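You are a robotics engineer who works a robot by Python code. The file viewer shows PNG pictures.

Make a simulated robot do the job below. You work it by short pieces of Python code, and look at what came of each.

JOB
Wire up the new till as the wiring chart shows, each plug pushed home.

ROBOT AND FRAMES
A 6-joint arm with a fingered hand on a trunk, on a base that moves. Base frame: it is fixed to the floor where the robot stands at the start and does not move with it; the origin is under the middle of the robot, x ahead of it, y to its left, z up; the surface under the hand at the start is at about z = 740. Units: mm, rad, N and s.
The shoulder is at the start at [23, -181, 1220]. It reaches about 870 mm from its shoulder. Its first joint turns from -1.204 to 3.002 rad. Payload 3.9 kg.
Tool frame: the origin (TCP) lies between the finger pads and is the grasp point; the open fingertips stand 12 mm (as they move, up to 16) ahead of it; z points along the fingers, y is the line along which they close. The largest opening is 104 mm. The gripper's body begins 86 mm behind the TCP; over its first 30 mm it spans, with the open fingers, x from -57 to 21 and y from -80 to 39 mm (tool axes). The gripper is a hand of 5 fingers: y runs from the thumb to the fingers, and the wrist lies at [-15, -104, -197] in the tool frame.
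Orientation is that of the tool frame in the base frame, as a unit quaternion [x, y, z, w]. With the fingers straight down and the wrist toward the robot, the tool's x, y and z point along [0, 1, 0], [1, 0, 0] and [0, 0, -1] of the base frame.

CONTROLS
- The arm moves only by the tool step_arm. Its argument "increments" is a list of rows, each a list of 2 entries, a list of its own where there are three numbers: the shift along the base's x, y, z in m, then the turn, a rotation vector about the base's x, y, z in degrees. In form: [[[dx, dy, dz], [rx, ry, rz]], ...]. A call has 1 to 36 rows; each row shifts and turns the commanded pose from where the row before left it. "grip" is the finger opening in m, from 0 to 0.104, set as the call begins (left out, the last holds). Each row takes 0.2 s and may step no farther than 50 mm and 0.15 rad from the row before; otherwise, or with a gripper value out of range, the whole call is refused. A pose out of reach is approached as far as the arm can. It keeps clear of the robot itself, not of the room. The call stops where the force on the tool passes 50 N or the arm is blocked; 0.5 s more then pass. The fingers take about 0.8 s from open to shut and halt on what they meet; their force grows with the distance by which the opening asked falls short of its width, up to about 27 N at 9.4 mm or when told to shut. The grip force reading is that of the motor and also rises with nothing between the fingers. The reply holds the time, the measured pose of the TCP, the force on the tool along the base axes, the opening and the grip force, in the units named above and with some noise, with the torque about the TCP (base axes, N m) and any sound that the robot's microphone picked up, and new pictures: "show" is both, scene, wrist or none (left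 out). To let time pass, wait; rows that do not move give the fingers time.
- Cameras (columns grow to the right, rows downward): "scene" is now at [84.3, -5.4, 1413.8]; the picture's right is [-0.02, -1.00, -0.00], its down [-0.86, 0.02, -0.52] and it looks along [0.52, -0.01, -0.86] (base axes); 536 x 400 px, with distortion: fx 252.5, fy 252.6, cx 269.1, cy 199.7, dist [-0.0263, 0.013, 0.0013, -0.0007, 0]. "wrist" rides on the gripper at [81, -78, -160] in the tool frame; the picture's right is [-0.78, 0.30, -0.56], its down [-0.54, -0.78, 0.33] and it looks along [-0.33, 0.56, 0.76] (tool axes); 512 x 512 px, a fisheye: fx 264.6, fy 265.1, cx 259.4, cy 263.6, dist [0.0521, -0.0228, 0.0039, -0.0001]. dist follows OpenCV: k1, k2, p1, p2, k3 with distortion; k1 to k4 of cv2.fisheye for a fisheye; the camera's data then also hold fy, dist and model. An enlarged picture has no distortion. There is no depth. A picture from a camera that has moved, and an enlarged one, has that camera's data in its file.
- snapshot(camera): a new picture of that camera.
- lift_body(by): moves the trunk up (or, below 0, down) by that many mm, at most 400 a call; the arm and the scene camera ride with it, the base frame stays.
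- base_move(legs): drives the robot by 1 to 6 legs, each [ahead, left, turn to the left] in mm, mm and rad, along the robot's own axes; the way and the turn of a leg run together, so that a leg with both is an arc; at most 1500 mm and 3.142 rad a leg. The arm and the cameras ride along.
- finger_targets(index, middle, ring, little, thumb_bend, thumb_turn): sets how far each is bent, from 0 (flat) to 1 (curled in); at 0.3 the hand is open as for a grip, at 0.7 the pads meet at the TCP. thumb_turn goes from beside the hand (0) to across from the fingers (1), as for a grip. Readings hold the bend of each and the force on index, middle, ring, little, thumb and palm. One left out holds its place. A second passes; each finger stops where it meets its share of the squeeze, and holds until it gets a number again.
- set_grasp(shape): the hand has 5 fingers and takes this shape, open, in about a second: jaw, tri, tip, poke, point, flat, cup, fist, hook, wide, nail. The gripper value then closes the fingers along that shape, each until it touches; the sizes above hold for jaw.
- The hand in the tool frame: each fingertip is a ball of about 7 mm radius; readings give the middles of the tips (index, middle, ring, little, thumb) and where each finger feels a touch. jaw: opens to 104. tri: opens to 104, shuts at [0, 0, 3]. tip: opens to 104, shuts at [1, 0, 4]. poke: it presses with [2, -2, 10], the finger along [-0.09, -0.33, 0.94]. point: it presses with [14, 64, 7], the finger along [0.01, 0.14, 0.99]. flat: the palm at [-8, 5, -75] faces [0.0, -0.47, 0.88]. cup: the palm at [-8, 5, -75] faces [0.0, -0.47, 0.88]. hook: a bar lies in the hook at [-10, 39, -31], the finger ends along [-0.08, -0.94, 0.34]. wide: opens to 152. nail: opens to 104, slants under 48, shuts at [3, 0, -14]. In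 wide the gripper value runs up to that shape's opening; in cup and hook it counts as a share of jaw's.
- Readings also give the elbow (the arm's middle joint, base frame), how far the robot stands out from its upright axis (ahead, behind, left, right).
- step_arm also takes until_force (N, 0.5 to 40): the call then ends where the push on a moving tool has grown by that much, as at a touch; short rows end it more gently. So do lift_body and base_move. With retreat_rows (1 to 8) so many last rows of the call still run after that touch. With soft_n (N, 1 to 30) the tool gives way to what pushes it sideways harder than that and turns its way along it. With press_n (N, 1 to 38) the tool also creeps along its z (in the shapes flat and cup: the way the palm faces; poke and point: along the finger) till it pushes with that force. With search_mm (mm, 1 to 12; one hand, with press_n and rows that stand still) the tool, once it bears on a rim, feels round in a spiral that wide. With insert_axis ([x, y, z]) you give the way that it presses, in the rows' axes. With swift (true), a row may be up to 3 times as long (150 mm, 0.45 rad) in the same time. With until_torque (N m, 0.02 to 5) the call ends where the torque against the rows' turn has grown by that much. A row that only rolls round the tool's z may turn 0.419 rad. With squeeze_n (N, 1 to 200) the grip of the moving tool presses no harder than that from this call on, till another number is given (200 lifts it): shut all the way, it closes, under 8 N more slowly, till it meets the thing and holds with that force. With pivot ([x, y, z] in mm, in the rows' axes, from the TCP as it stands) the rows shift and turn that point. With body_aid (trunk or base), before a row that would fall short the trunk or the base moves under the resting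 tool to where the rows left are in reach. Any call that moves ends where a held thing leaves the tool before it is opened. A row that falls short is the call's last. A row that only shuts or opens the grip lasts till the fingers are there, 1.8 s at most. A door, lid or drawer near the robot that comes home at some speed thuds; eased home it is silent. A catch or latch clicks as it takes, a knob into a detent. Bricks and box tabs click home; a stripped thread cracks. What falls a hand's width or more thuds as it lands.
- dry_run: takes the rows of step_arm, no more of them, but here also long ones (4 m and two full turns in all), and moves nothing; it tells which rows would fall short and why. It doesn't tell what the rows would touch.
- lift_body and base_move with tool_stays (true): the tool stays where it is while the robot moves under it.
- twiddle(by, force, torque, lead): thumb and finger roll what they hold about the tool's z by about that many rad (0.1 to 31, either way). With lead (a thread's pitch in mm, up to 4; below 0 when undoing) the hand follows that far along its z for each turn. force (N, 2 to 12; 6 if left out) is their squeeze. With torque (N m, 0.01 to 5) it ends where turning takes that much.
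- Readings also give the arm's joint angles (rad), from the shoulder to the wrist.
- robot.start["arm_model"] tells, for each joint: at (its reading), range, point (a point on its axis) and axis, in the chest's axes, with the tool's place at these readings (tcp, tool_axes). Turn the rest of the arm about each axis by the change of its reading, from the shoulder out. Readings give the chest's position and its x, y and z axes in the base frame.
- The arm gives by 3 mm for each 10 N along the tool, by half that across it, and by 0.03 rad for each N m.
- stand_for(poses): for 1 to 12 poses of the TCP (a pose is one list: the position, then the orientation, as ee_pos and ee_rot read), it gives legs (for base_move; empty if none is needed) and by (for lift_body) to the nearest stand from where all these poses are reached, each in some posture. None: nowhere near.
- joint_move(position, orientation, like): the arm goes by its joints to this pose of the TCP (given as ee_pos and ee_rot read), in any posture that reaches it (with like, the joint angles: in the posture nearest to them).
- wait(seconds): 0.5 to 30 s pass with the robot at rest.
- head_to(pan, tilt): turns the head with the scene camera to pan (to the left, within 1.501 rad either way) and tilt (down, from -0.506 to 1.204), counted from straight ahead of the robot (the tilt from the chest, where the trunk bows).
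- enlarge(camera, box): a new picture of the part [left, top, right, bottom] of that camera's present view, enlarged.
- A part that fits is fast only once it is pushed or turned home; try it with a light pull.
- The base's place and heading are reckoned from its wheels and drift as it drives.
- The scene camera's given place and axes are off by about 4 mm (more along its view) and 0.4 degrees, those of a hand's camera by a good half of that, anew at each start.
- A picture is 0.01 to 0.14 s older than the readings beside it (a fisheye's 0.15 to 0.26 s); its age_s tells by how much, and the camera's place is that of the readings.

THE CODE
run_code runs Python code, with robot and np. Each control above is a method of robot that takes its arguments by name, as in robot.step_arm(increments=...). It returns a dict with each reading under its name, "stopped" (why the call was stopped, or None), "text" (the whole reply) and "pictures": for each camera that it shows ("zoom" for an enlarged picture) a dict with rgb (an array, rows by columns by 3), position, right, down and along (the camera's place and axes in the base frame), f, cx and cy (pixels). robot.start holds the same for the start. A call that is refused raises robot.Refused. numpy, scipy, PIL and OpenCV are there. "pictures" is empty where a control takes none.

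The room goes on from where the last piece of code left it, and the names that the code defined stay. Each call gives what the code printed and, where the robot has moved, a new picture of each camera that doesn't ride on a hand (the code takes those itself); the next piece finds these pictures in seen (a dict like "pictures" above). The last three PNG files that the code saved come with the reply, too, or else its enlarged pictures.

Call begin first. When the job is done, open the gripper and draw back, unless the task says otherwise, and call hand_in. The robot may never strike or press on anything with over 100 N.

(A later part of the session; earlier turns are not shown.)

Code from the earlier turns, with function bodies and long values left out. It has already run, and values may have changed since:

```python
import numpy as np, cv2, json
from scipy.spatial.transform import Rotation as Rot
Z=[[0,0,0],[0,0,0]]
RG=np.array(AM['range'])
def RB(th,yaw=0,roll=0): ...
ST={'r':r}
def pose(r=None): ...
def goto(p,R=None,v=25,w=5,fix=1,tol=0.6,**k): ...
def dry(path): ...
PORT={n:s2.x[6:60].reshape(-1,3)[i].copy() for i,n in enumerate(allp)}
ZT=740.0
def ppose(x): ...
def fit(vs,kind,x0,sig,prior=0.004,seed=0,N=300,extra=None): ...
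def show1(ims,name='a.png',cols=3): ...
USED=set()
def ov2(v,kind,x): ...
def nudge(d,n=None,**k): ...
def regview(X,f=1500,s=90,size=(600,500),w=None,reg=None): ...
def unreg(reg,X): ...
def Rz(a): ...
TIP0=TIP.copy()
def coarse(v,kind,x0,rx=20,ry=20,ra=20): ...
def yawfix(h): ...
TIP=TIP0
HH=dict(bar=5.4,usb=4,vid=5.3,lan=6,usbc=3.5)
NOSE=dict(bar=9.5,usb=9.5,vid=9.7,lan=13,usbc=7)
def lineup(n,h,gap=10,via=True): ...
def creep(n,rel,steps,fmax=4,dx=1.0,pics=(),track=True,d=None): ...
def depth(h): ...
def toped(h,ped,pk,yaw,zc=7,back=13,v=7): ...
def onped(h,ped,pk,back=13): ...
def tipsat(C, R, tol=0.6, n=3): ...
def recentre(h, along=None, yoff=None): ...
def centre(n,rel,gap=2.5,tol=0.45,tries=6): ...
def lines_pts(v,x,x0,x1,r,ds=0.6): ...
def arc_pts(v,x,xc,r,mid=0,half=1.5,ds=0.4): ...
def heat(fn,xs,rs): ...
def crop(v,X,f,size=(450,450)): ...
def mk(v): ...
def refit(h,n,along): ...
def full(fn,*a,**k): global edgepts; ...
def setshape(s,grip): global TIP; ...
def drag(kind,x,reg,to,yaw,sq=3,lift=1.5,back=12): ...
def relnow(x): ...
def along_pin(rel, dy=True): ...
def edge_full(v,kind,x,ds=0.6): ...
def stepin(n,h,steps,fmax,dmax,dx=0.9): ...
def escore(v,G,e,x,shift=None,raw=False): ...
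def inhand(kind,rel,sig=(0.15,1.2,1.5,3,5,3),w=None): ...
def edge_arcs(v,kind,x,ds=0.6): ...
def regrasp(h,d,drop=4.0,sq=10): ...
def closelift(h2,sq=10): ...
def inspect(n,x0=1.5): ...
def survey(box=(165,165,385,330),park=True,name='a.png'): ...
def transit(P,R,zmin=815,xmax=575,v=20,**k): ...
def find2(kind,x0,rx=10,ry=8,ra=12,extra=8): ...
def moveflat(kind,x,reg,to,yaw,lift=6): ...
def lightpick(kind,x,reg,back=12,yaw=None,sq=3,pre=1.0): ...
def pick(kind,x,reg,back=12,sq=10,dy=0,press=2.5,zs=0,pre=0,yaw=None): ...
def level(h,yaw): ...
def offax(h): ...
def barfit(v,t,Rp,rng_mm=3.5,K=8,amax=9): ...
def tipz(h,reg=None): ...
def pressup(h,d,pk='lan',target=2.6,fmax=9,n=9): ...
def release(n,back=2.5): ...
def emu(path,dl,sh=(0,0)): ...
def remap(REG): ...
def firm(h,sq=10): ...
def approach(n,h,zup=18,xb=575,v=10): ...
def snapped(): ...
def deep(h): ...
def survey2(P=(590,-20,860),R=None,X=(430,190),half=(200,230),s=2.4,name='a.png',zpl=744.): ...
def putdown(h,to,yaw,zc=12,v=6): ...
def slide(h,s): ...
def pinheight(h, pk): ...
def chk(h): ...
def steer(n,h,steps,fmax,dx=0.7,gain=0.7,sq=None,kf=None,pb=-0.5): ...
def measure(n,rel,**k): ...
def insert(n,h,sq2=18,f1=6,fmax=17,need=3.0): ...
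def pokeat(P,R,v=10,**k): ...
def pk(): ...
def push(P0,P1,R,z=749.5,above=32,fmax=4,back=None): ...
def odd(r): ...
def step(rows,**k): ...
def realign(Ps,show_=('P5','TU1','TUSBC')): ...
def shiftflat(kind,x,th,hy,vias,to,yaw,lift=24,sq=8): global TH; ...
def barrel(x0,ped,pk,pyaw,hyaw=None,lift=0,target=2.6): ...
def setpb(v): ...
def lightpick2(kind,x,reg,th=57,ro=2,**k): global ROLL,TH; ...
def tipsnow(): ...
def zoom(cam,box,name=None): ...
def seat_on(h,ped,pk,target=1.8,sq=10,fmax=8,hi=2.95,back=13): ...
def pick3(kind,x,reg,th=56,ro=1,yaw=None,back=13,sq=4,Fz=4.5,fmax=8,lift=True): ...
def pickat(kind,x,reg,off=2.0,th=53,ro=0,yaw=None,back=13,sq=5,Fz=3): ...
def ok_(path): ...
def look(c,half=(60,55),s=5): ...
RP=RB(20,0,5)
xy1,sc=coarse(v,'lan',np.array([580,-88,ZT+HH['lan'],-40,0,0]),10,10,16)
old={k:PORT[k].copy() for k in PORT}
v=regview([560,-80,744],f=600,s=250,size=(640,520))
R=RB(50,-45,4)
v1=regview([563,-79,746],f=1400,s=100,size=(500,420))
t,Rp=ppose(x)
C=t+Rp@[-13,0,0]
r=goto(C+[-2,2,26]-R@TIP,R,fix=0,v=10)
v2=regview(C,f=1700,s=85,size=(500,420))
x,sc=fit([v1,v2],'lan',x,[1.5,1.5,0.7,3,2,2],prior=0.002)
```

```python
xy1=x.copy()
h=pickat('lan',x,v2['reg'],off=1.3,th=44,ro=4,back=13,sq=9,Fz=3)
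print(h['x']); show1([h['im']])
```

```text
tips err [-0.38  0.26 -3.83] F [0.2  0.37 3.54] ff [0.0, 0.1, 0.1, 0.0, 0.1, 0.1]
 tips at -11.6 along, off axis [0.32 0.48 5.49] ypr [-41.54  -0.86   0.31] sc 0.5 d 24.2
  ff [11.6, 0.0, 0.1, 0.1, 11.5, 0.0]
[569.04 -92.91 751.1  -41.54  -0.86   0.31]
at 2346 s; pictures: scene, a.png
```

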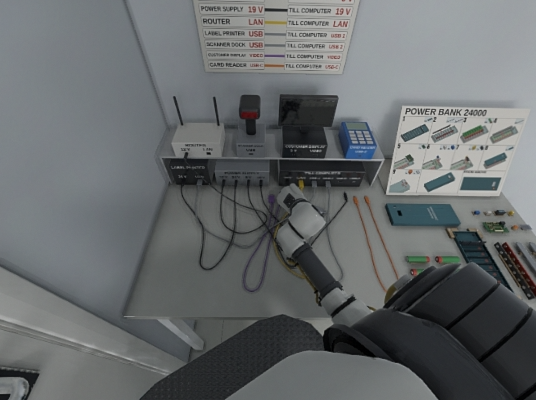

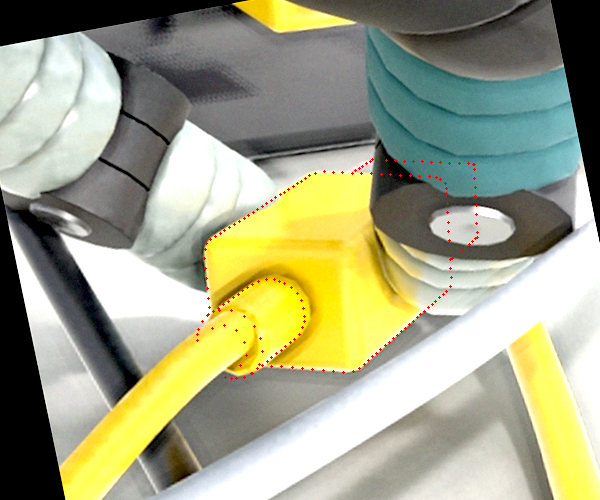

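```python
ims=[]
step([Z]*3,grip=0,squeeze_n=12)
nudge([-6,12,8],n=6); nudge([0,4,25],n=6); h=chk(h)
R=yawfix(h); p=pose()[0]
goto([570,-20,810],R,v=10,w=3,fix=0); h=chk(h)
R=yawfix(h); goto([580,80,850],R,v=10,w=3,fix=0); h=chk(h)
show1(ims)
```

```text
tips at -13.1 along, off axis [0.45 1.21 6.29] ypr [-29.66  -1.91  -9.8 ] sc 0.44 d 21.8
   F [0.17, 0.02, -0.17] 13.5 [552.7, -61.1, 792.1]
 tips at -12.7 along, off axis [-0.1   0.69  5.61] ypr [ 1.78 -0.78 -5.68] sc 0.53 d 22.5
   F [-0.17, 0.0, 0.05] 13.3 [571.1, -21.8, 808.6]
 tips at -11.4 along, off axis [-0.6  -0.14  5.31] ypr [-0.89 -6.46 -2.68] sc 0.48 d 21.2
   F [0.0, -0.4, -0.21] 14.0 [579.9, 81.1, 849.5]
at 2358 s; pictures: scene, a.png
```

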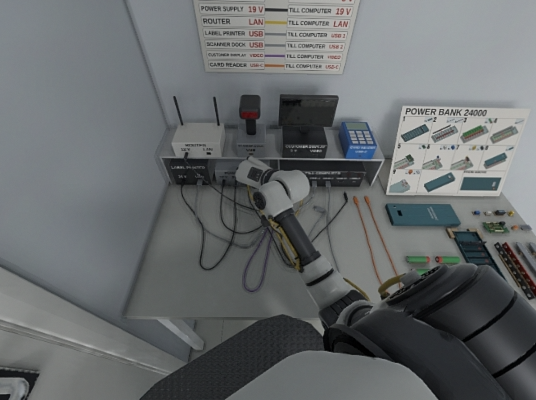

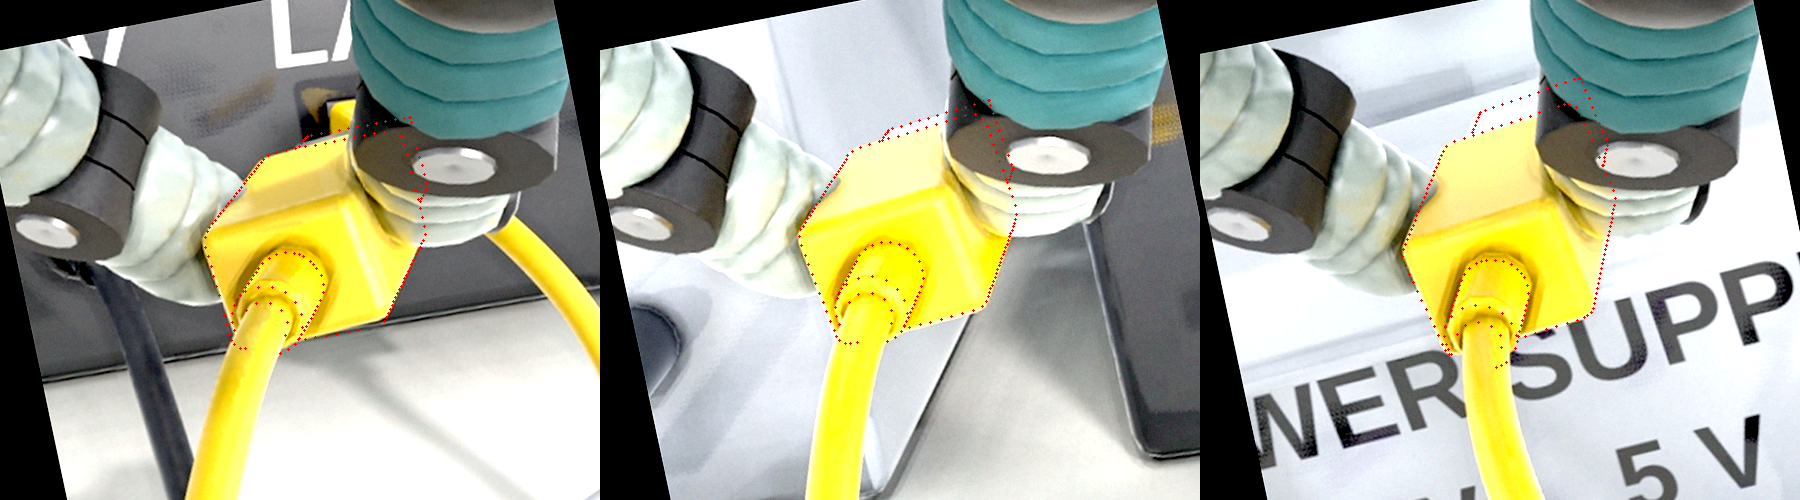

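```python
ims=[]
goto([575,20,800],pose()[1],v=12,w=3,fix=0); h=chk(h)
print(Rot.from_matrix(pose()[1]@RB(50,0,4).T).as_rotvec(degrees=True))
v=regview([590,0,746],f=1100,s=150,size=(600,500)); xp1,sc=coarse(v,'vid',np.array([595,4,ZT+HH['vid'],2,0,0]),8,8,12); print(xp1,sc)
show1(ims+[ov2(v,'vid',xp1)])
```

```text
tips at -11.3 along, off axis [-0.8  -0.24  5.04] ypr [-1.73 -8.93 -1.06] sc 0.52 d 21.1
   F [-0.18, 0.17, 0.28] 13.9 [574.5, 19.3, 800.4]
[ 15.72   9.63 -13.17]
[595.99   1.6  745.3   -1.51  -0.    -0.  ] 0.47780112033749755
at 2362 s; pictures: scene, a.png
```

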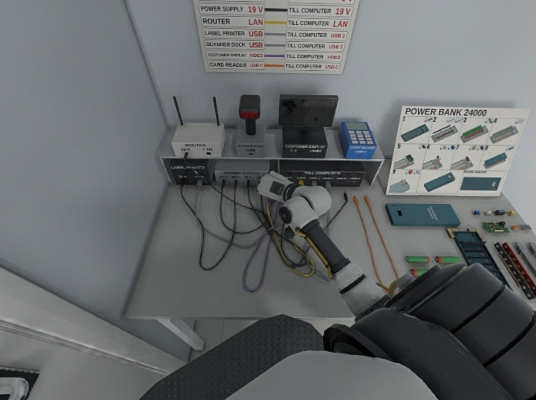

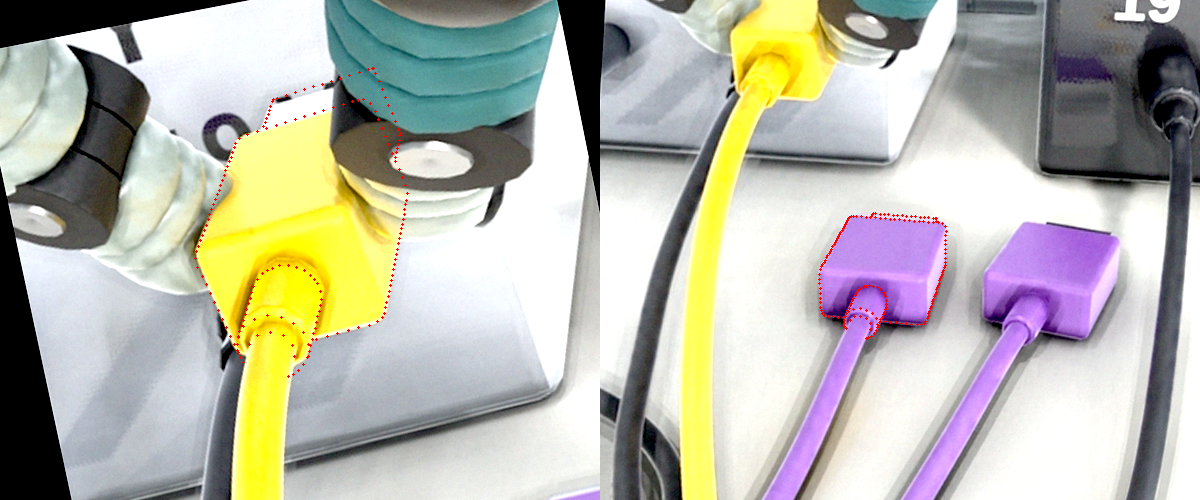

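```python
ims=[]
R=yawfix(h); rel=h['rel']; tgt=unreg(v['reg'],np.array([xp1[0]-1,xp1[1],ZT+2*HH['vid']+HH['lan']]))
goto(tgt+[0,0,12]-R@rel[0],R,v=8,w=3,fix=0); h=chk(h)
v=regview([585,0,752],f=1700,s=90,size=(600,500)); xp1,sc=fit([v],'vid',xp1,[1.5,1.5,0,2,0,0]); print(xp1,sc)
d=unreg(v['reg'],np.array([xp1[0]-1,xp1[1],ZT+2*HH['vid']+HH['lan']]))-h['t']; print(d)
show1(ims+[ov2(v,'vid',xp1)])
```

```text
tips at -11.5 along, off axis [ 0.15 -0.28  4.97] ypr [1.13 1.71 0.98] sc 0.57 d 21.1
   F [0.09, -0.49, 0.05] 13.8 [581.4, 1.2, 776.3]
[594.91   1.34 745.3   -2.09  -0.    -0.  ] 0.4499267819021229
[ -2.09   0.29 -11.6 ]
at 2364 s; pictures: scene, a.png
```

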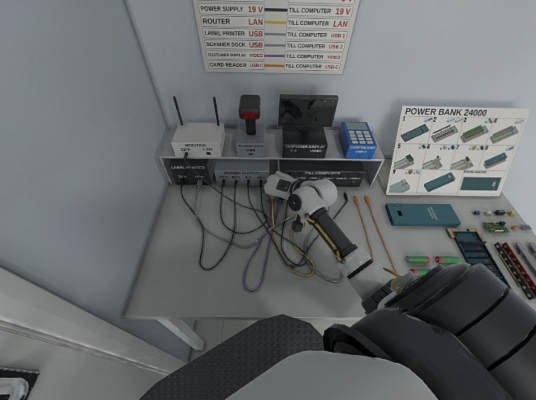

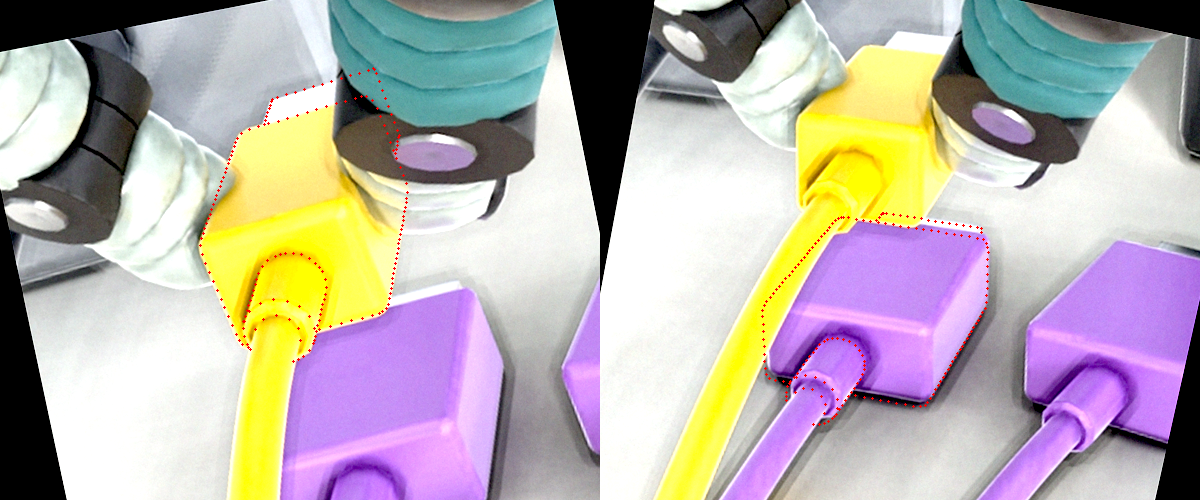

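```python
nudge([d[0],d[1],d[2]+3],n=4)
for i in range(8):
    r=step([[[0,0,-0.001],[0,0,0]],Z,Z,Z]); F=r['mean force']
    if F[2]>1.5: break
print(i,F); x=np.r_[pose()[0]+pose()[1]@h['rel'][0],0,0,0]; print(x)
step([Z]*4,grip=0.025); nudge([-2,0,14],n=4); ST['r']=robot.wait(seconds=0.5)
C=x[:3]-[13,0,0]; v1=regview(C,f=1700,s=85,size=(500,420)); x[2]=ZT+2*HH['vid']+HH['lan']; x,sc=coarse(v1,'lan',x,6,6,12); print(x,sc)
R=RB(52,x[3],3); goto(C+[-2,0,20]-R@TIP,R,fix=0,v=8,w=4,grip=0.023); ST['r']=robot.wait(seconds=0.5)
v2=regview(C,f=1700,s=85,size=(500,420)); x,sc=fit([v1,v2],'lan',x,[1.5,1.5,0.5,3,2,1],prior=0.002); print(x,sc)
show1([ov2(v1,'lan',x),ov2(v2,'lan',x)])
```

```text
3 [0.47, -0.11, 2.38]
[591.8    4.08 754.47   0.     0.     0.  ]
[595.79   1.12 756.6    0.93   0.    -0.  ] 0.6059065418742633
[594.83   0.95 757.17   1.12  -0.2    0.35] 0.6116470823440988
at 2375 s; pictures: scene, a.png
```

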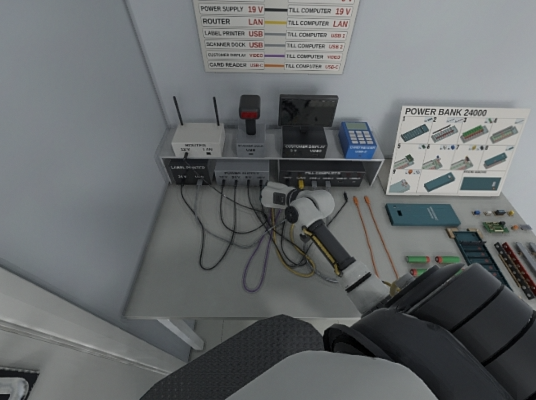

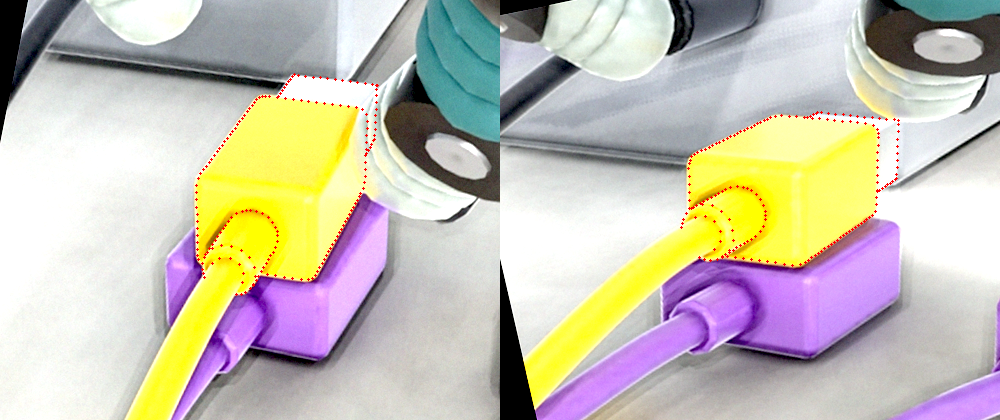

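```python
h=pickat('lan',x,v2['reg'],off=1.5,th=52,ro=2,back=14,sq=9,Fz=3); ims=[h['im']]
step([Z]*3,grip=0,squeeze_n=16); nudge([0,0,22],n=5); h=chk(h)
if offax(h)<3.8:
    R=yawfix(h); goto([585,90,850],R,v=12,w=3,fix=0); h=chk(h)
show1(ims)
```

```text
tips err [0.9  0.53 0.97] F [0.01 0.39 0.12] ff [0.0, 0.1, 0.0, 0.0, 0.0, 0.1]
 tips at -14.9 along, off axis [-0.04 -0.15  0.9 ] ypr [ 0.99 -2.68  0.96] sc 0.49 d 25.7
  ff [4.0, 0.0, 0.0, 0.0, 4.0, 0.0]
 tips at -14.9 along, off axis [-0.31 -0.54  2.23] ypr [-0.15 -7.79  0.29] sc 0.48 d 25.4
   F [-0.11, 0.15, 0.04] 7.0 [576.0, 3.5, 786.5]
 tips at -14.6 along, off axis [-0.26 -0.43  2.38] ypr [ 0.57 -6.34 -1.29] sc 0.49 d 25.4
   F [-0.23, -0.17, -0.51] 6.9 [586.9, 90.6, 850.5]
at 2392 s; pictures: scene, a.png
```

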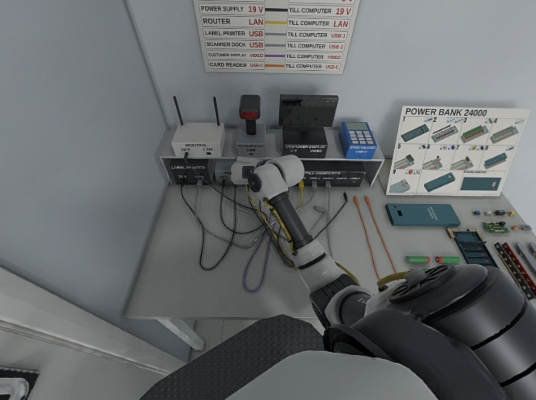

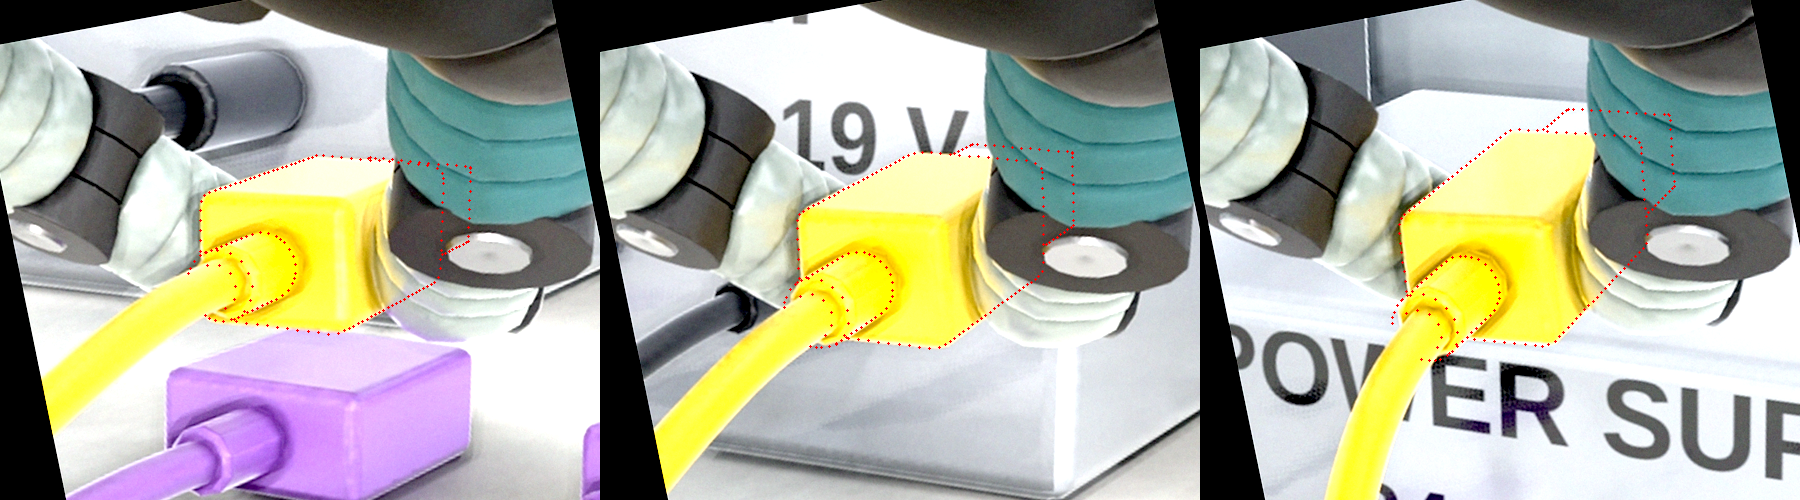

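```python
ims=[]
r=step([Z]*4,grip=0,squeeze_n=28); print(r['finger forces'],r['finger_gap']); h=chk(h)
R=yawfix(h); n='RLAN'
P=PORT[n]-[22,0,0]-R@(h['rel'][0]+h['rel'][1]@[NOSE['lan'],0,0]); print(P,ok_([(P,R)]))
r=goto(P,R,v=12,w=3,fix=0); h=chk(h)
print(Rot.from_matrix(pose()[1]@RB(50,0,4).T).as_rotvec(degrees=True))
show1(ims)
```

```text
[11.5, 0.0, 0.0, 0.0, 11.4, 0.0] 11.0
 tips at -15.3 along, off axis [-0.17 -0.16  1.75] ypr [ 2.52 -5.88 -2.43] sc 0.49 d 24.4
   F [-0.15, -0.3, -0.19] 11.4 [587.0, 90.6, 850.6]
[596.73 206.49 898.68] ok
 tips at -14.5 along, off axis [-0.14 -0.7   1.72] ypr [-2.95 -3.52  2.93] sc 0.53 d 25.2
   F [-0.32, -0.31, 0.11] 11.4 [594.3, 205.8, 899.2]
[-0.14 11.37 -1.61]
at 2396 s; pictures: scene, a.png
```

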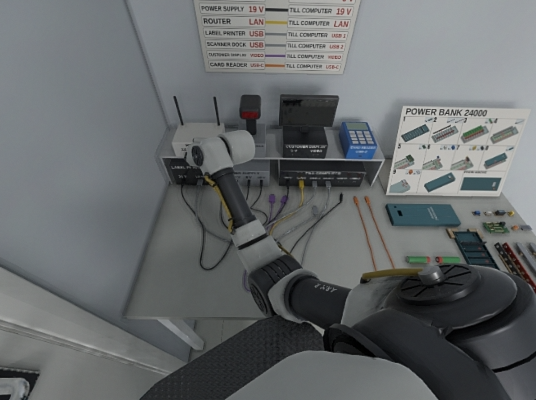

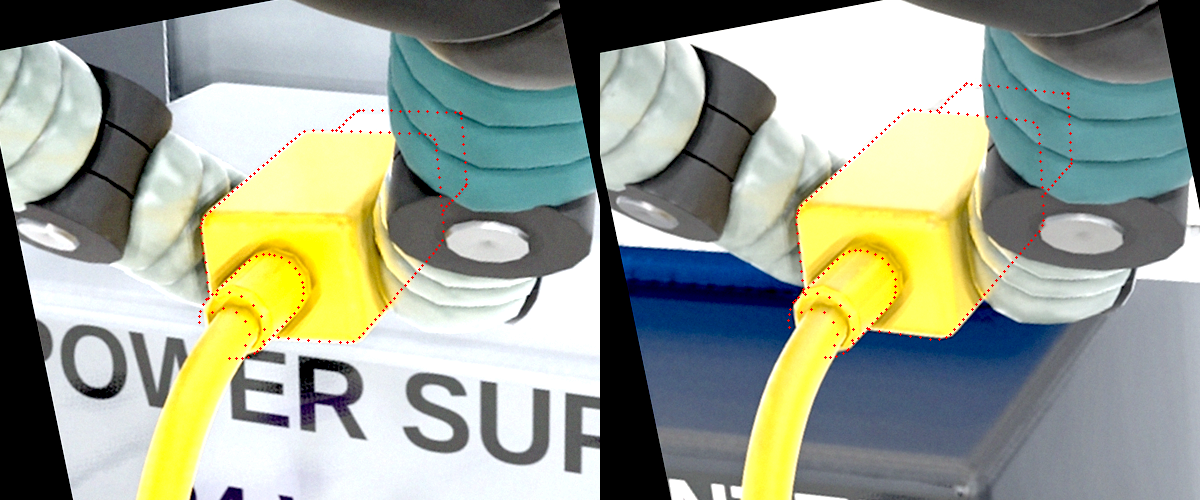

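```python
h=measure(n,h['rel']); depth(h); ims=[h['im']]
h=lineup(n,h,gap=7); depth(h); ims.append(h['im'])
if np.abs(h['x'][3:6]).max()>1.5: h=lineup(n,h,gap=6); depth(h); ims.append(h['im'])
show1(ims)
```

```text
RLAN: err=[21.9  3.9 -4.7] ypr=[-2.4 -5.1  2.3] sc=0.55 deep=-12.6 tips at -14.5 along, off axis [-0.17 -0.64  1.55] ypr [-2.4  -5.15  2.3 ] sc 0.55 d 25.2
[614.2, 204.4, 896.2] None [0.0, -0.01, 0.0] 10.5 11.8 [12.2, 0.1, 0.0, 0.0, 12.2, 0.1] [2.0, 11.6, 3.7] [-0.7, -13.6, 3.2] [[1.3, 6.7, 4.6], None, None, None, [0.3, -8.3, 3.0]] None
 RLAN: err=[ 4.1  2.1 -1.5] ypr=[ 0.2 -1.8 -1.1] sc=0.56 deep=-0.8 tips at -14.4 along, off axis [-0.05 -0.51  1.58] ypr [ 0.21 -1.83 -1.15] sc 0.56 d 25.2
[612.3, 209.1, 899.3] None [0.03, -0.01, 0.02] 10.5 11.8 [12.1, 0.1, 0.0, 0.1, 12.5, 0.0] [2.0, 11.6, 3.7] [-0.7, -13.6, 3.2] [[0.6, 7.6, 3.9], None, None, None, [-0.6, -7.9, 2.7]] None
 RLAN: err=[ 4.7 -0.4 -3.6] ypr=[-0.  -1.9  0.2] sc=0.55 deep=-1.7 tips at -14.3 along, off axis [-0.05 -0.39  1.6 ] ypr [-0.03 -1.91  0.2 ] sc 0.55 d 25.2
at 2403 s; pictures: scene, a.png
```

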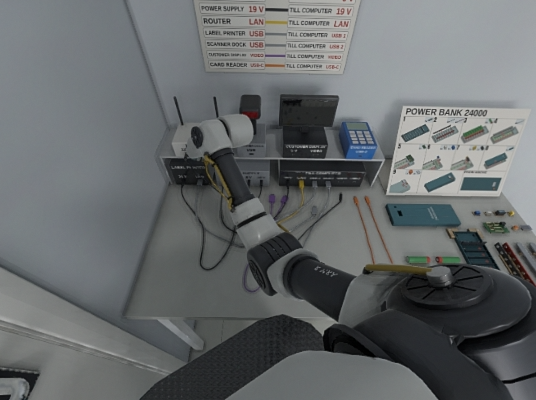

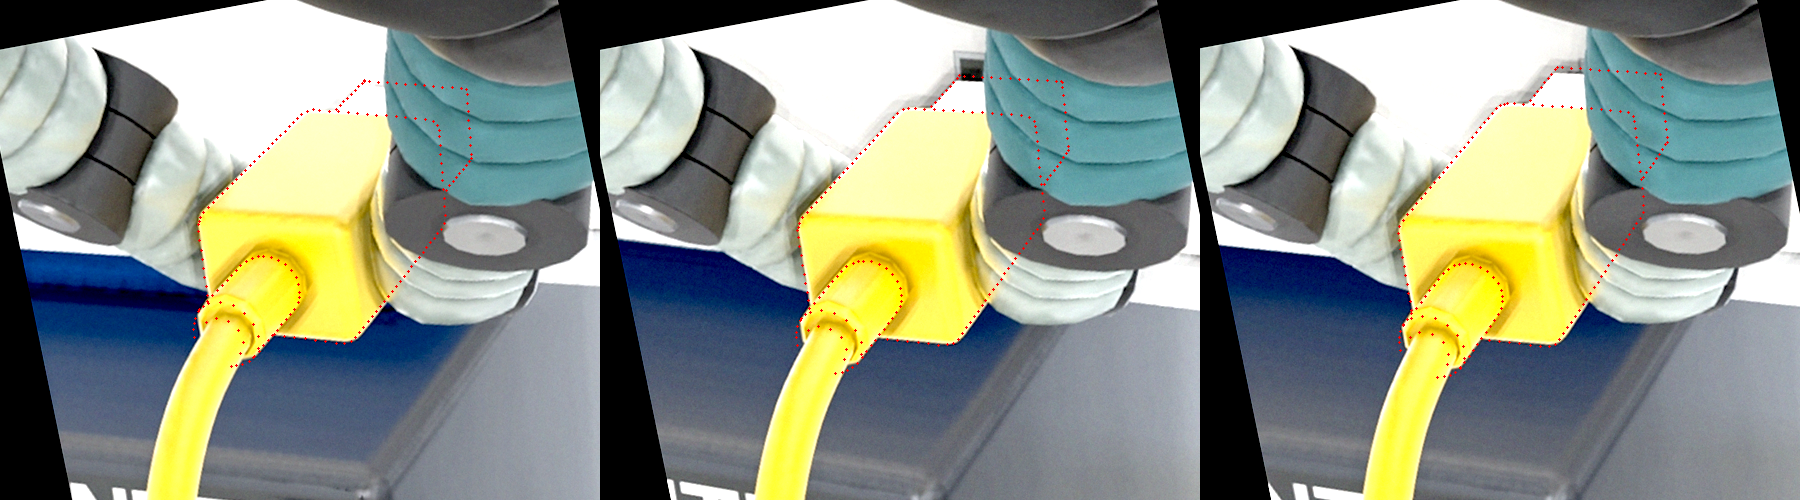

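```python
h,ims,ok=insert(n,h,sq2=28); print(ok); show1(ims)
```

```text
centred [1.65 0.33 0.09] 2
 RLAN: err=[ 1.6  0.3 -1.4] ypr=[ 0.3 -4.6  0.1] sc=0.55 deep=-0.0
 centred [ 0.85  0.21 -0.55] 5
 RLAN: err=[1.5 0.2 0.2] ypr=[-1.9 -6.8  0.5] sc=0.55 deep=-1.5
 RLAN: err=[ 1.2  0.1 -2. ] ypr=[-0.2 -8.2  0.1] sc=0.55 deep=0.8   F [-0.28, 0.1, -0.12] [0.02, -0.05, 0.02] [11.7, 0.0, 0.1, 0.1, 11.8, 0.0] 
 RLAN: err=[ 0.6 -0.4 -1.7] ypr=[-0.1 -9.  -0.4] sc=0.54 deep=0.7   F [0.0, -0.22, -0.35] [0.01, 0.01, 0.0] [11.7, 0.0, 0.1, 0.0, 11.7, 0.0] 
 RLAN: err=[ 0.1  0.1 -1.3] ypr=[-0.2 -9.8 -0.2] sc=0.55 deep=1.1   F [-0.06, -0.42, 0.15] [0.01, -0.01, 0.01] [11.7, 0.1, 0.1, 0.0, 11.7, 0.0] 
 RLAN: err=[-0.2 -0.  -1.2] ypr=[ 0.5 -9.6 -1.2] sc=0.55 deep=1.3   F [-0.02, -0.39, -0.38] [-0.01, -0.01, -0.02] [11.7, 0.1, 0.0, 0.1, 11.8, 0.1] 
 RLAN: err=[-1.2  0.2 -1.1] ypr=[  0.4 -10.9  -1.3] sc=0.55 deep=2.4   F [-0.05, -0.18, -0.09] [0.0, 0.0, 0.02] [11.7, 0.0, 0.1, 0.0, 11.9, 0.1] 
 RLAN: err=[-1.7 -0.7 -0.1] ypr=[  1.2 -10.6  -1. ] sc=0.55 deep=1.3   F [-0.27, -0.28, 0.08] [0.02, -0.04, -0.01] [11.7, 0.0, 0.0, 0.0, 11.9, 0.1] 
 RLAN: err=[-1.8  0.3 -1.2] ypr=[ -2.3 -12.3   0.2] sc=0.54 deep=3.1   F [-0.35, -0.03, 0.02] [0.0, 0.01, 0.0] [11.7, 0.0, 0.0, 0.0, 11.7, 0.0] 
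 RLAN: err=[-2.3  0.7 -2.9] ypr=[ -2.7 -15.   -0.7] sc=0.55 deep=5.5   F [-0.75, -0.08, -0.06] [0.0, -0.01, 0.04] [11.5, 0.0, 0.0, 0.0, 11.2, 0.0] 
 RLAN: err=[-3.5 -0.2 -0.1] ypr=[  1.5 -10.6  -2.4] sc=0.54 deep=3.4   F [-1.19, -0.03, -0.88] 16.1 15.5 off 2.1
 RLAN: err=[-2.8  0.1 -0.7] ypr=[ 0.3 -8.6 -1.8] sc=0.52 deep=3.6   F [-4.34, -1.44, -1.4] 25.2 26.6 off 1.7
 RLAN: err=[-4.2  0.6 -0.7] ypr=[-3.9 -8.1  1.5] sc=0.51 deep=5.3   F [-2.36, 1.06, -1.48] 24.2 23.3 off 2.7
 RLAN: err=[-4.4  1.  -0.7] ypr=[-3.9 -6.3  1.3] sc=0.51 deep=5.8   F [-3.52, 1.06, -2.19] 25.2 23.9 off 2.3
 RLAN: err=[-4.6  0.9 -0.6] ypr=[-2.8 -5.4 -0. ] sc=0.52 deep=5.9   F [-3.55, 1.91, -2.66] 25.8 23.8 off 2.2
 RLAN: err=[-4.9  0.9 -0.7] ypr=[-2.9 -4.7 -0.1] sc=0.53 deep=6.2   F [-4.8, 2.17, -2.7] 25.9 23.9 off 2.3
 RLAN: err=[-7.1  0.9 -0.5] ypr=[-2.2 -2.3  0. ] sc=0.53 deep=8.2   F [-3.18, 3.06, -3.21] 26.4 23.6 off 2.3
 RLAN: err=[-7.3  0.9 -0.4] ypr=[-2.8 -1.4 -0.5] sc=0.53 deep=8.4   F [-3.98, 2.33, -2.94] 26.3 23.8 off 2.3
 RLAN: err=[-7.4  0.8 -0.5] ypr=[-2.2 -2.4 -0.9] sc=0.53 deep=8.5   F [-4.86, 2.88, -2.55] 26.6 23.7 off 2.3
 RLAN: err=[-7.4  0.9 -0.4] ypr=[-2.2 -2.4 -0.9] sc=0.53 deep=8.5   F [-4.41, 2.61, -2.74] 26.8 23.5 off 2.3
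 RLAN: err=[-8.2  0.7 -0.4] ypr=[-2.  -1.8 -0.5] sc=0.53 deep=9.0   F [-5.63, 3.14, -2.9] 26.9 23.8 off 2.8
 RLAN: err=[-8.2  1.  -0.5] ypr=[-2.3 -1.9 -0.5] sc=0.53 deep=9.4   F [-5.38, 3.45, -3.02] 26.9 23.8 off 2.8
 deep 9.039088981691012
 RLAN: err=[-9.   0.8 -0.4] ypr=[-4.3 -3.8 -0.5] sc=0.51 deep=9.9   F [-7.17, 2.37, -2.23] 26.2 24.4 off 3.3
 RLAN: err=[-9.4  0.7 -0.3] ypr=[-6.4 -4.1  0.4] sc=0.50 deep=10.2   F [-7.17, 2.59, -1.84] 25.9 23.9 off 3.2
 RLAN: err=[-9.6  0.7 -0.2] ypr=[-6.4 -4.4  1.1] sc=0.50 deep=10.3   F [-7.89, 2.52, -2.13] 26.5 24.5 off 3.2
 RLAN: err=[-10.    0.7  -0.2] ypr=[-6.5 -4.9  0.5] sc=0.51 deep=10.7   F [-9.42, 2.05, -1.64] 26.3 25.0 off 3.1
 RLAN: err=[-10.4   0.9  -0.3] ypr=[-7.1 -5.2  0.4] sc=0.51 deep=11.3   F [-12.0, 0.63, -1.19] 26.2 26.4 off 3.1
 RLAN: err=[-10.2   0.8  -0.1] ypr=[-6.7 -4.8  0.8] sc=0.51 deep=10.9   F [-12.27, 1.1, -1.16] 26.5 26.1 off 3.2
 RLAN: err=[-10.6   0.7  -0.2] ypr=[-6.5 -5.   0.8] sc=0.51 deep=11.3   F [-13.51, 1.25, -1.24] 26.5 26.4 off 3.2
   >> heard: snap
 RLAN: err=[-14.1   0.7  -0.6] ypr=[-1.9 -3.8 -0. ] sc=0.52 deep=15.1   F [-10.22, -0.07, -0.9] 25.3 25.4 off 2.7
True
at 2452 s; pictures: scene, a.png
```

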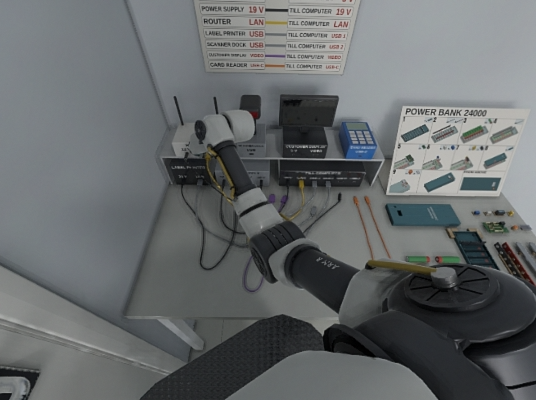

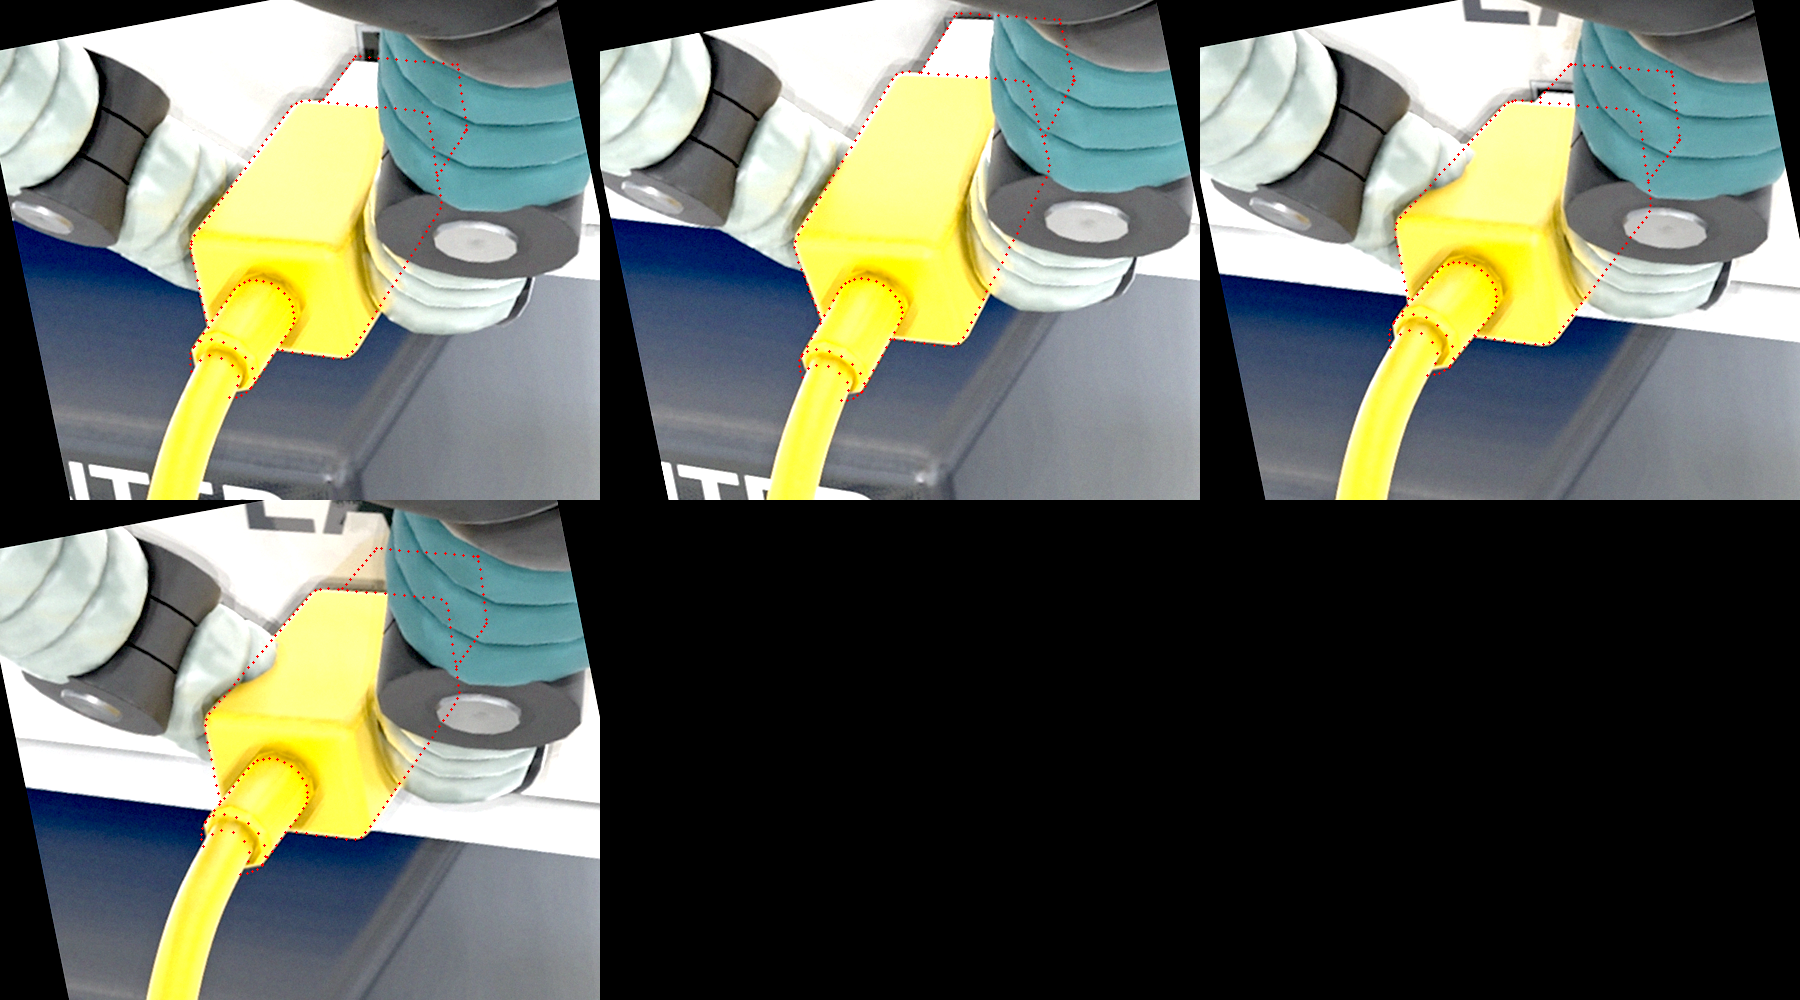

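```python
im=release('RLAN'); show1([im]); print(len(USED))
```

```text
home F [-11.37, -0.43, -0.78]
 seated RLAN gap [ 0.06  0.23 -0.06] [ 0.27 -0.78 -0.35] 0.51
12
at 2457 s; pictures: scene, a.png
```

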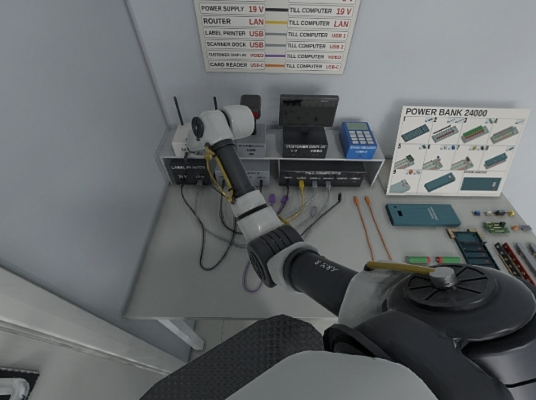

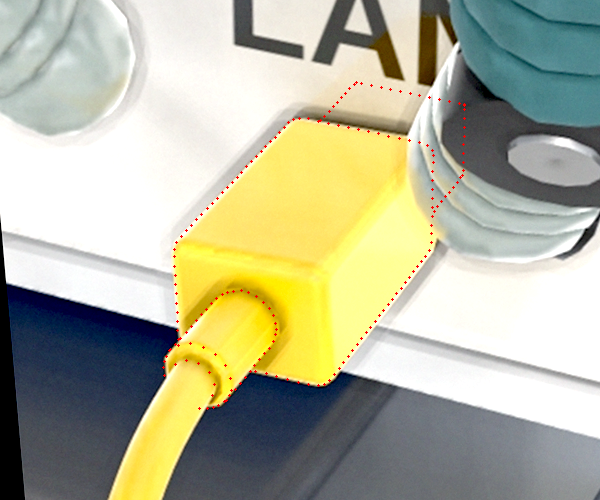

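```python
p=pose()[0]; goto([605,p[1],935],None,fix=0,v=12); goto([580,100,935],RB(40,0,0),fix=0); goto([550,-150,900],RB(30,0,0),fix=0)
print(ok_([([550,-300,870],RB(30,-10))]))
goto([550,-300,870],RB(30,-10),fix=0)
survey2(P=None,X=(470,-20),half=(290,210),s=2.2)
```

```text
row 1 (row 1: the arm can't take that pose from this posture; short by 201.0 mm and 0.175 ra
at 2462 s; pictures: scene, a.png
```

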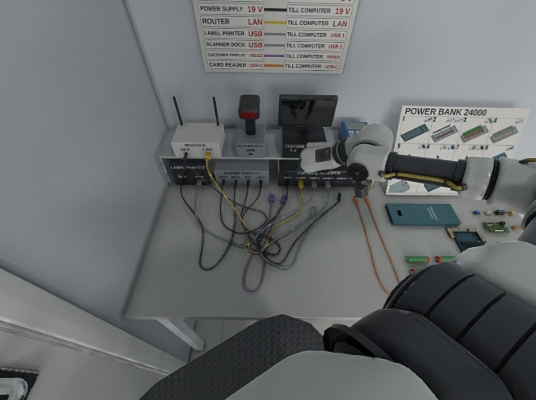

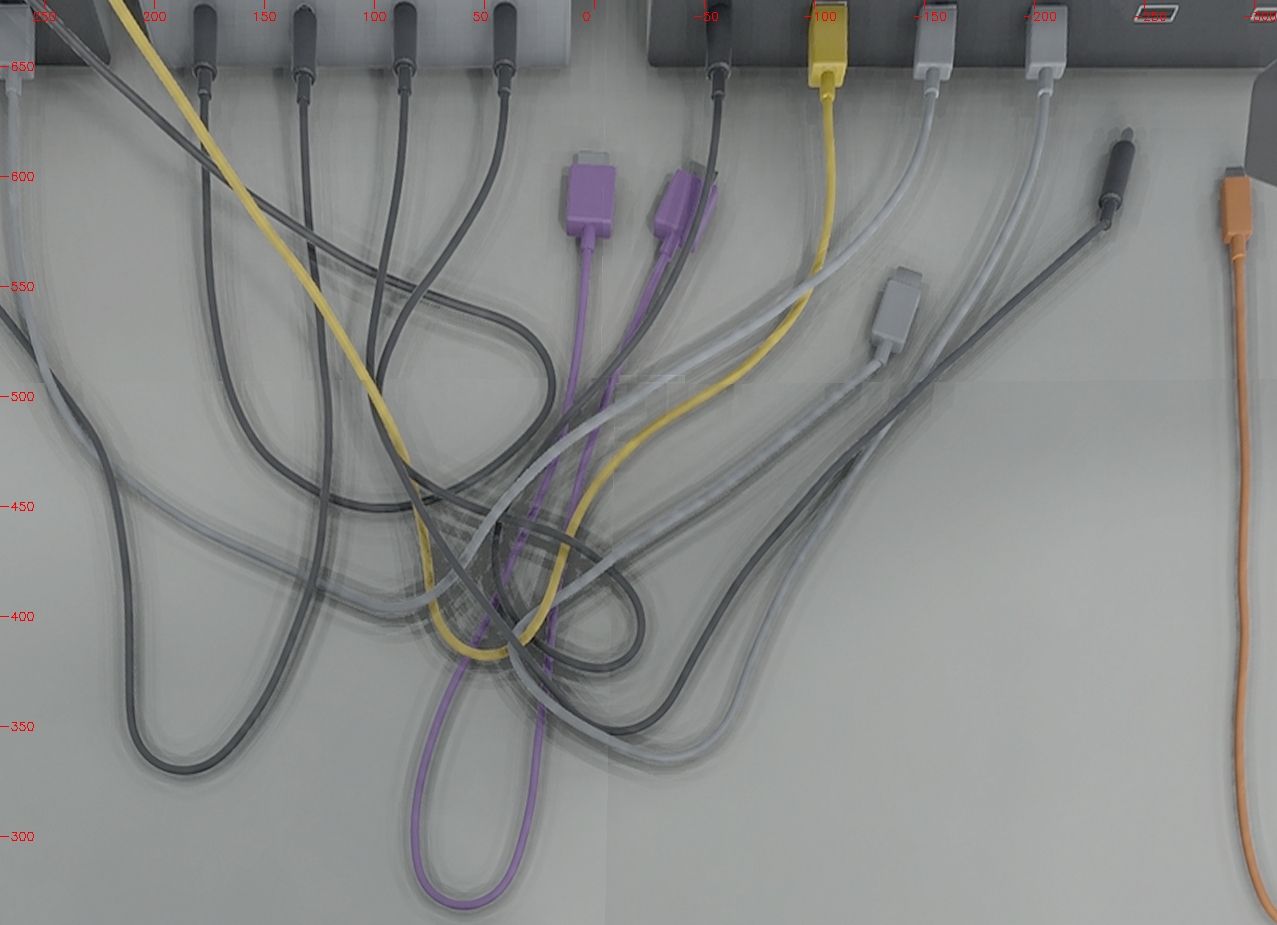

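```python
print(ST['r']['text']); print(RG)
R=RB(50,-12,2)
print(dry([(np.array([535,-140,800.])-R@TIP,R)]))
```

```text
time_s: 2462.4
ee_pos: [555.5, -102.8, 905.5]
ee_rot: [0.001, 0.962, 0.0, 0.272]
wrist_force: [-0.5, 0.3, -0.3]
wrist_torque: [-0.03, 0.01, 0.02]
finger_gap: 27.9
gripper_force: 0.1
shape: tip
bend: [0.59, 0.93, 0.95, 0.96, 0.6, 1.0]
finger forces: [0.1, 0.0, 0.0, 0.0, 0.0, 0.0]
fingertips: [[1.0, 19.7, 4.1], [-7.8, -3.5, -46.5], [-25.2, -6.9, -54.8], [-35.4, -8.4, -61.3], [0.5, -21.2, 3.4]]
joint angles: [-0.339, 1.464, 0.0, 2.03, 1.23, -0.452, -0.71]
elbow: [230.1, -397.2, 1176.4]
out of reach, approached as far as the arm can: row 1 (row 1: the arm can't take that pose from this posture; short by 23.0 mm and 0.017 rad)
joints allow a turn about the tool's z of: [0.0, -1.047]
trunk travel left (down, up): [-326.0, 131.0]
robot x, y, heading: [-53.7, 23.3, 0.528]
stands out: [500.0, 314.0, 284.0, 584.0]
chest position: [-68.0, 12.1, 1221.9]
chest axes: [[0.8656, 0.4984, -0.0471], [-0.4988, 0.8667, 0.0041], [0.0428, 0.02, 0.9989]]
head pan, tilt: [-0.529, 0.85]
stops so far: 2
[[-1.15  2.97]
 [-0.4   2.57]
 [ 0.    0.  ]
 [ 0.03  2.51]
 [-2.86  2.86]
 [-2.01  2.01]
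 [-3.    3.  ]]
every row is in reach
fingertips at the last pose, as now bent (base frame): [[540.0, -121.0, 799.0], [502.0, -139.0, 838.0], [506.0, -143.0, 856.0], [508.0, -146.0, 868.0], [531.0, -161.0, 799.0]]
at 2462 s; pictures: scene
```

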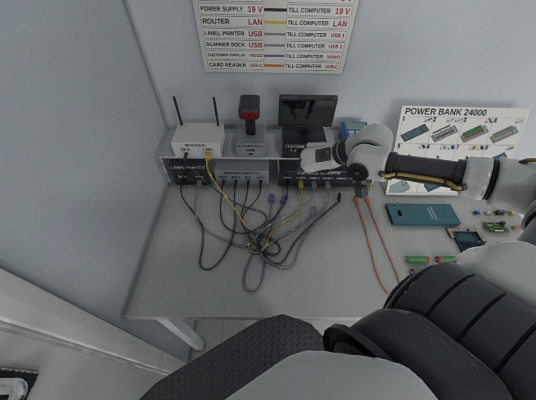

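```python
R=RB(45,-12,2); goto(np.array([535,-125,840.])-R@TIP,R,fix=0,grip=0.024); goto(np.array([530,-138,790.])-R@TIP,R,fix=0); ST['r']=robot.wait(seconds=0.5)
v1=regview([532,-138,744],f=1300,s=110,size=(500,420)); x,sc=coarse(v1,'usb',np.array([546,-142,744,-15,0,0.]),10,10,16); print(x,sc)
t,Rp=ppose(x); C=t+Rp@[-14,0,0]; R=RB(54,x[3],1); goto(C+[-2,0,27]-R@TIP,R,fix=0,v=10); ST['r']=robot.wait(seconds=0.5); print(ST['r']['mean force'])
v2=regview(C,f=1700,s=85,size=(500,420)); x,sc=fit([v1,v2],'usb',x,[1.5,1.5,0.3,3,1,1],prior=0.002); print(x,sc)
show1([ov2(v1,'usb',x),ov2(v2,'usb',x)])
```

```text
[ 543.92 -142.18  744.    -18.52    0.     -0.  ] 0.5042547752989973
[0.32, 0.12, -0.19]
[ 543.35 -142.44  744.31  -18.63   -0.05   -0.66] 0.4823231462053916
at 2467 s; pictures: scene, a.png
```

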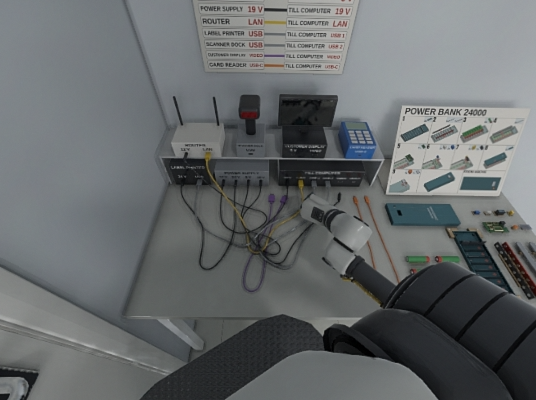

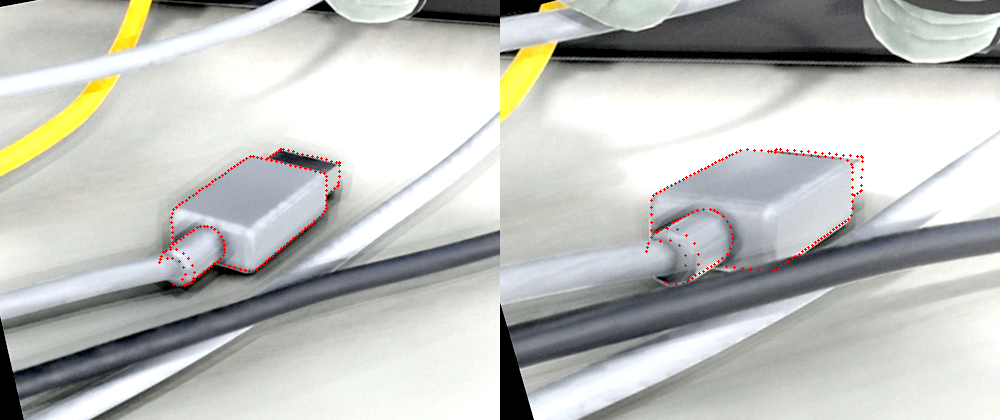

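```python
xg1=x.copy(); step([Z]*3,grip=0.0205)
try:
    h=pick3('usb',x,v2['reg'],th=57,ro=0.5,back=14,sq=6); ims=[h['im']]
    step([Z]*3,grip=0,squeeze_n=12); h=chk(h); show1(ims)
except Exception as e:
    print('fail',e); show1([regview(C,f=1500,s=100)['rgb']])
```

```text
down: tips z 9.3 10.5 (table 8.8) off [-0.55 -0.5 ] F [ 0.01 -0.05  4.75] ff [0.0, 0.0, 0.0, 0.0, 4.9, 0.0]
 tips at -14.0 along, off axis [0.45 0.58 4.75] ypr [-19.8    2.78  -3.7 ] sc 0.36 d 26.3
  ff [6.0, 0.0, 0.1, 0.1, 6.0, 0.1]
 tips at -13.8 along, off axis [0.22 0.24 4.62] ypr [-18.86   1.63  -7.24] sc 0.37 d 26.4
   F [0.07, 0.04, -0.22] 8.0 [526.0, -133.3, 753.0]
at 2480 s; pictures: scene, a.png
```

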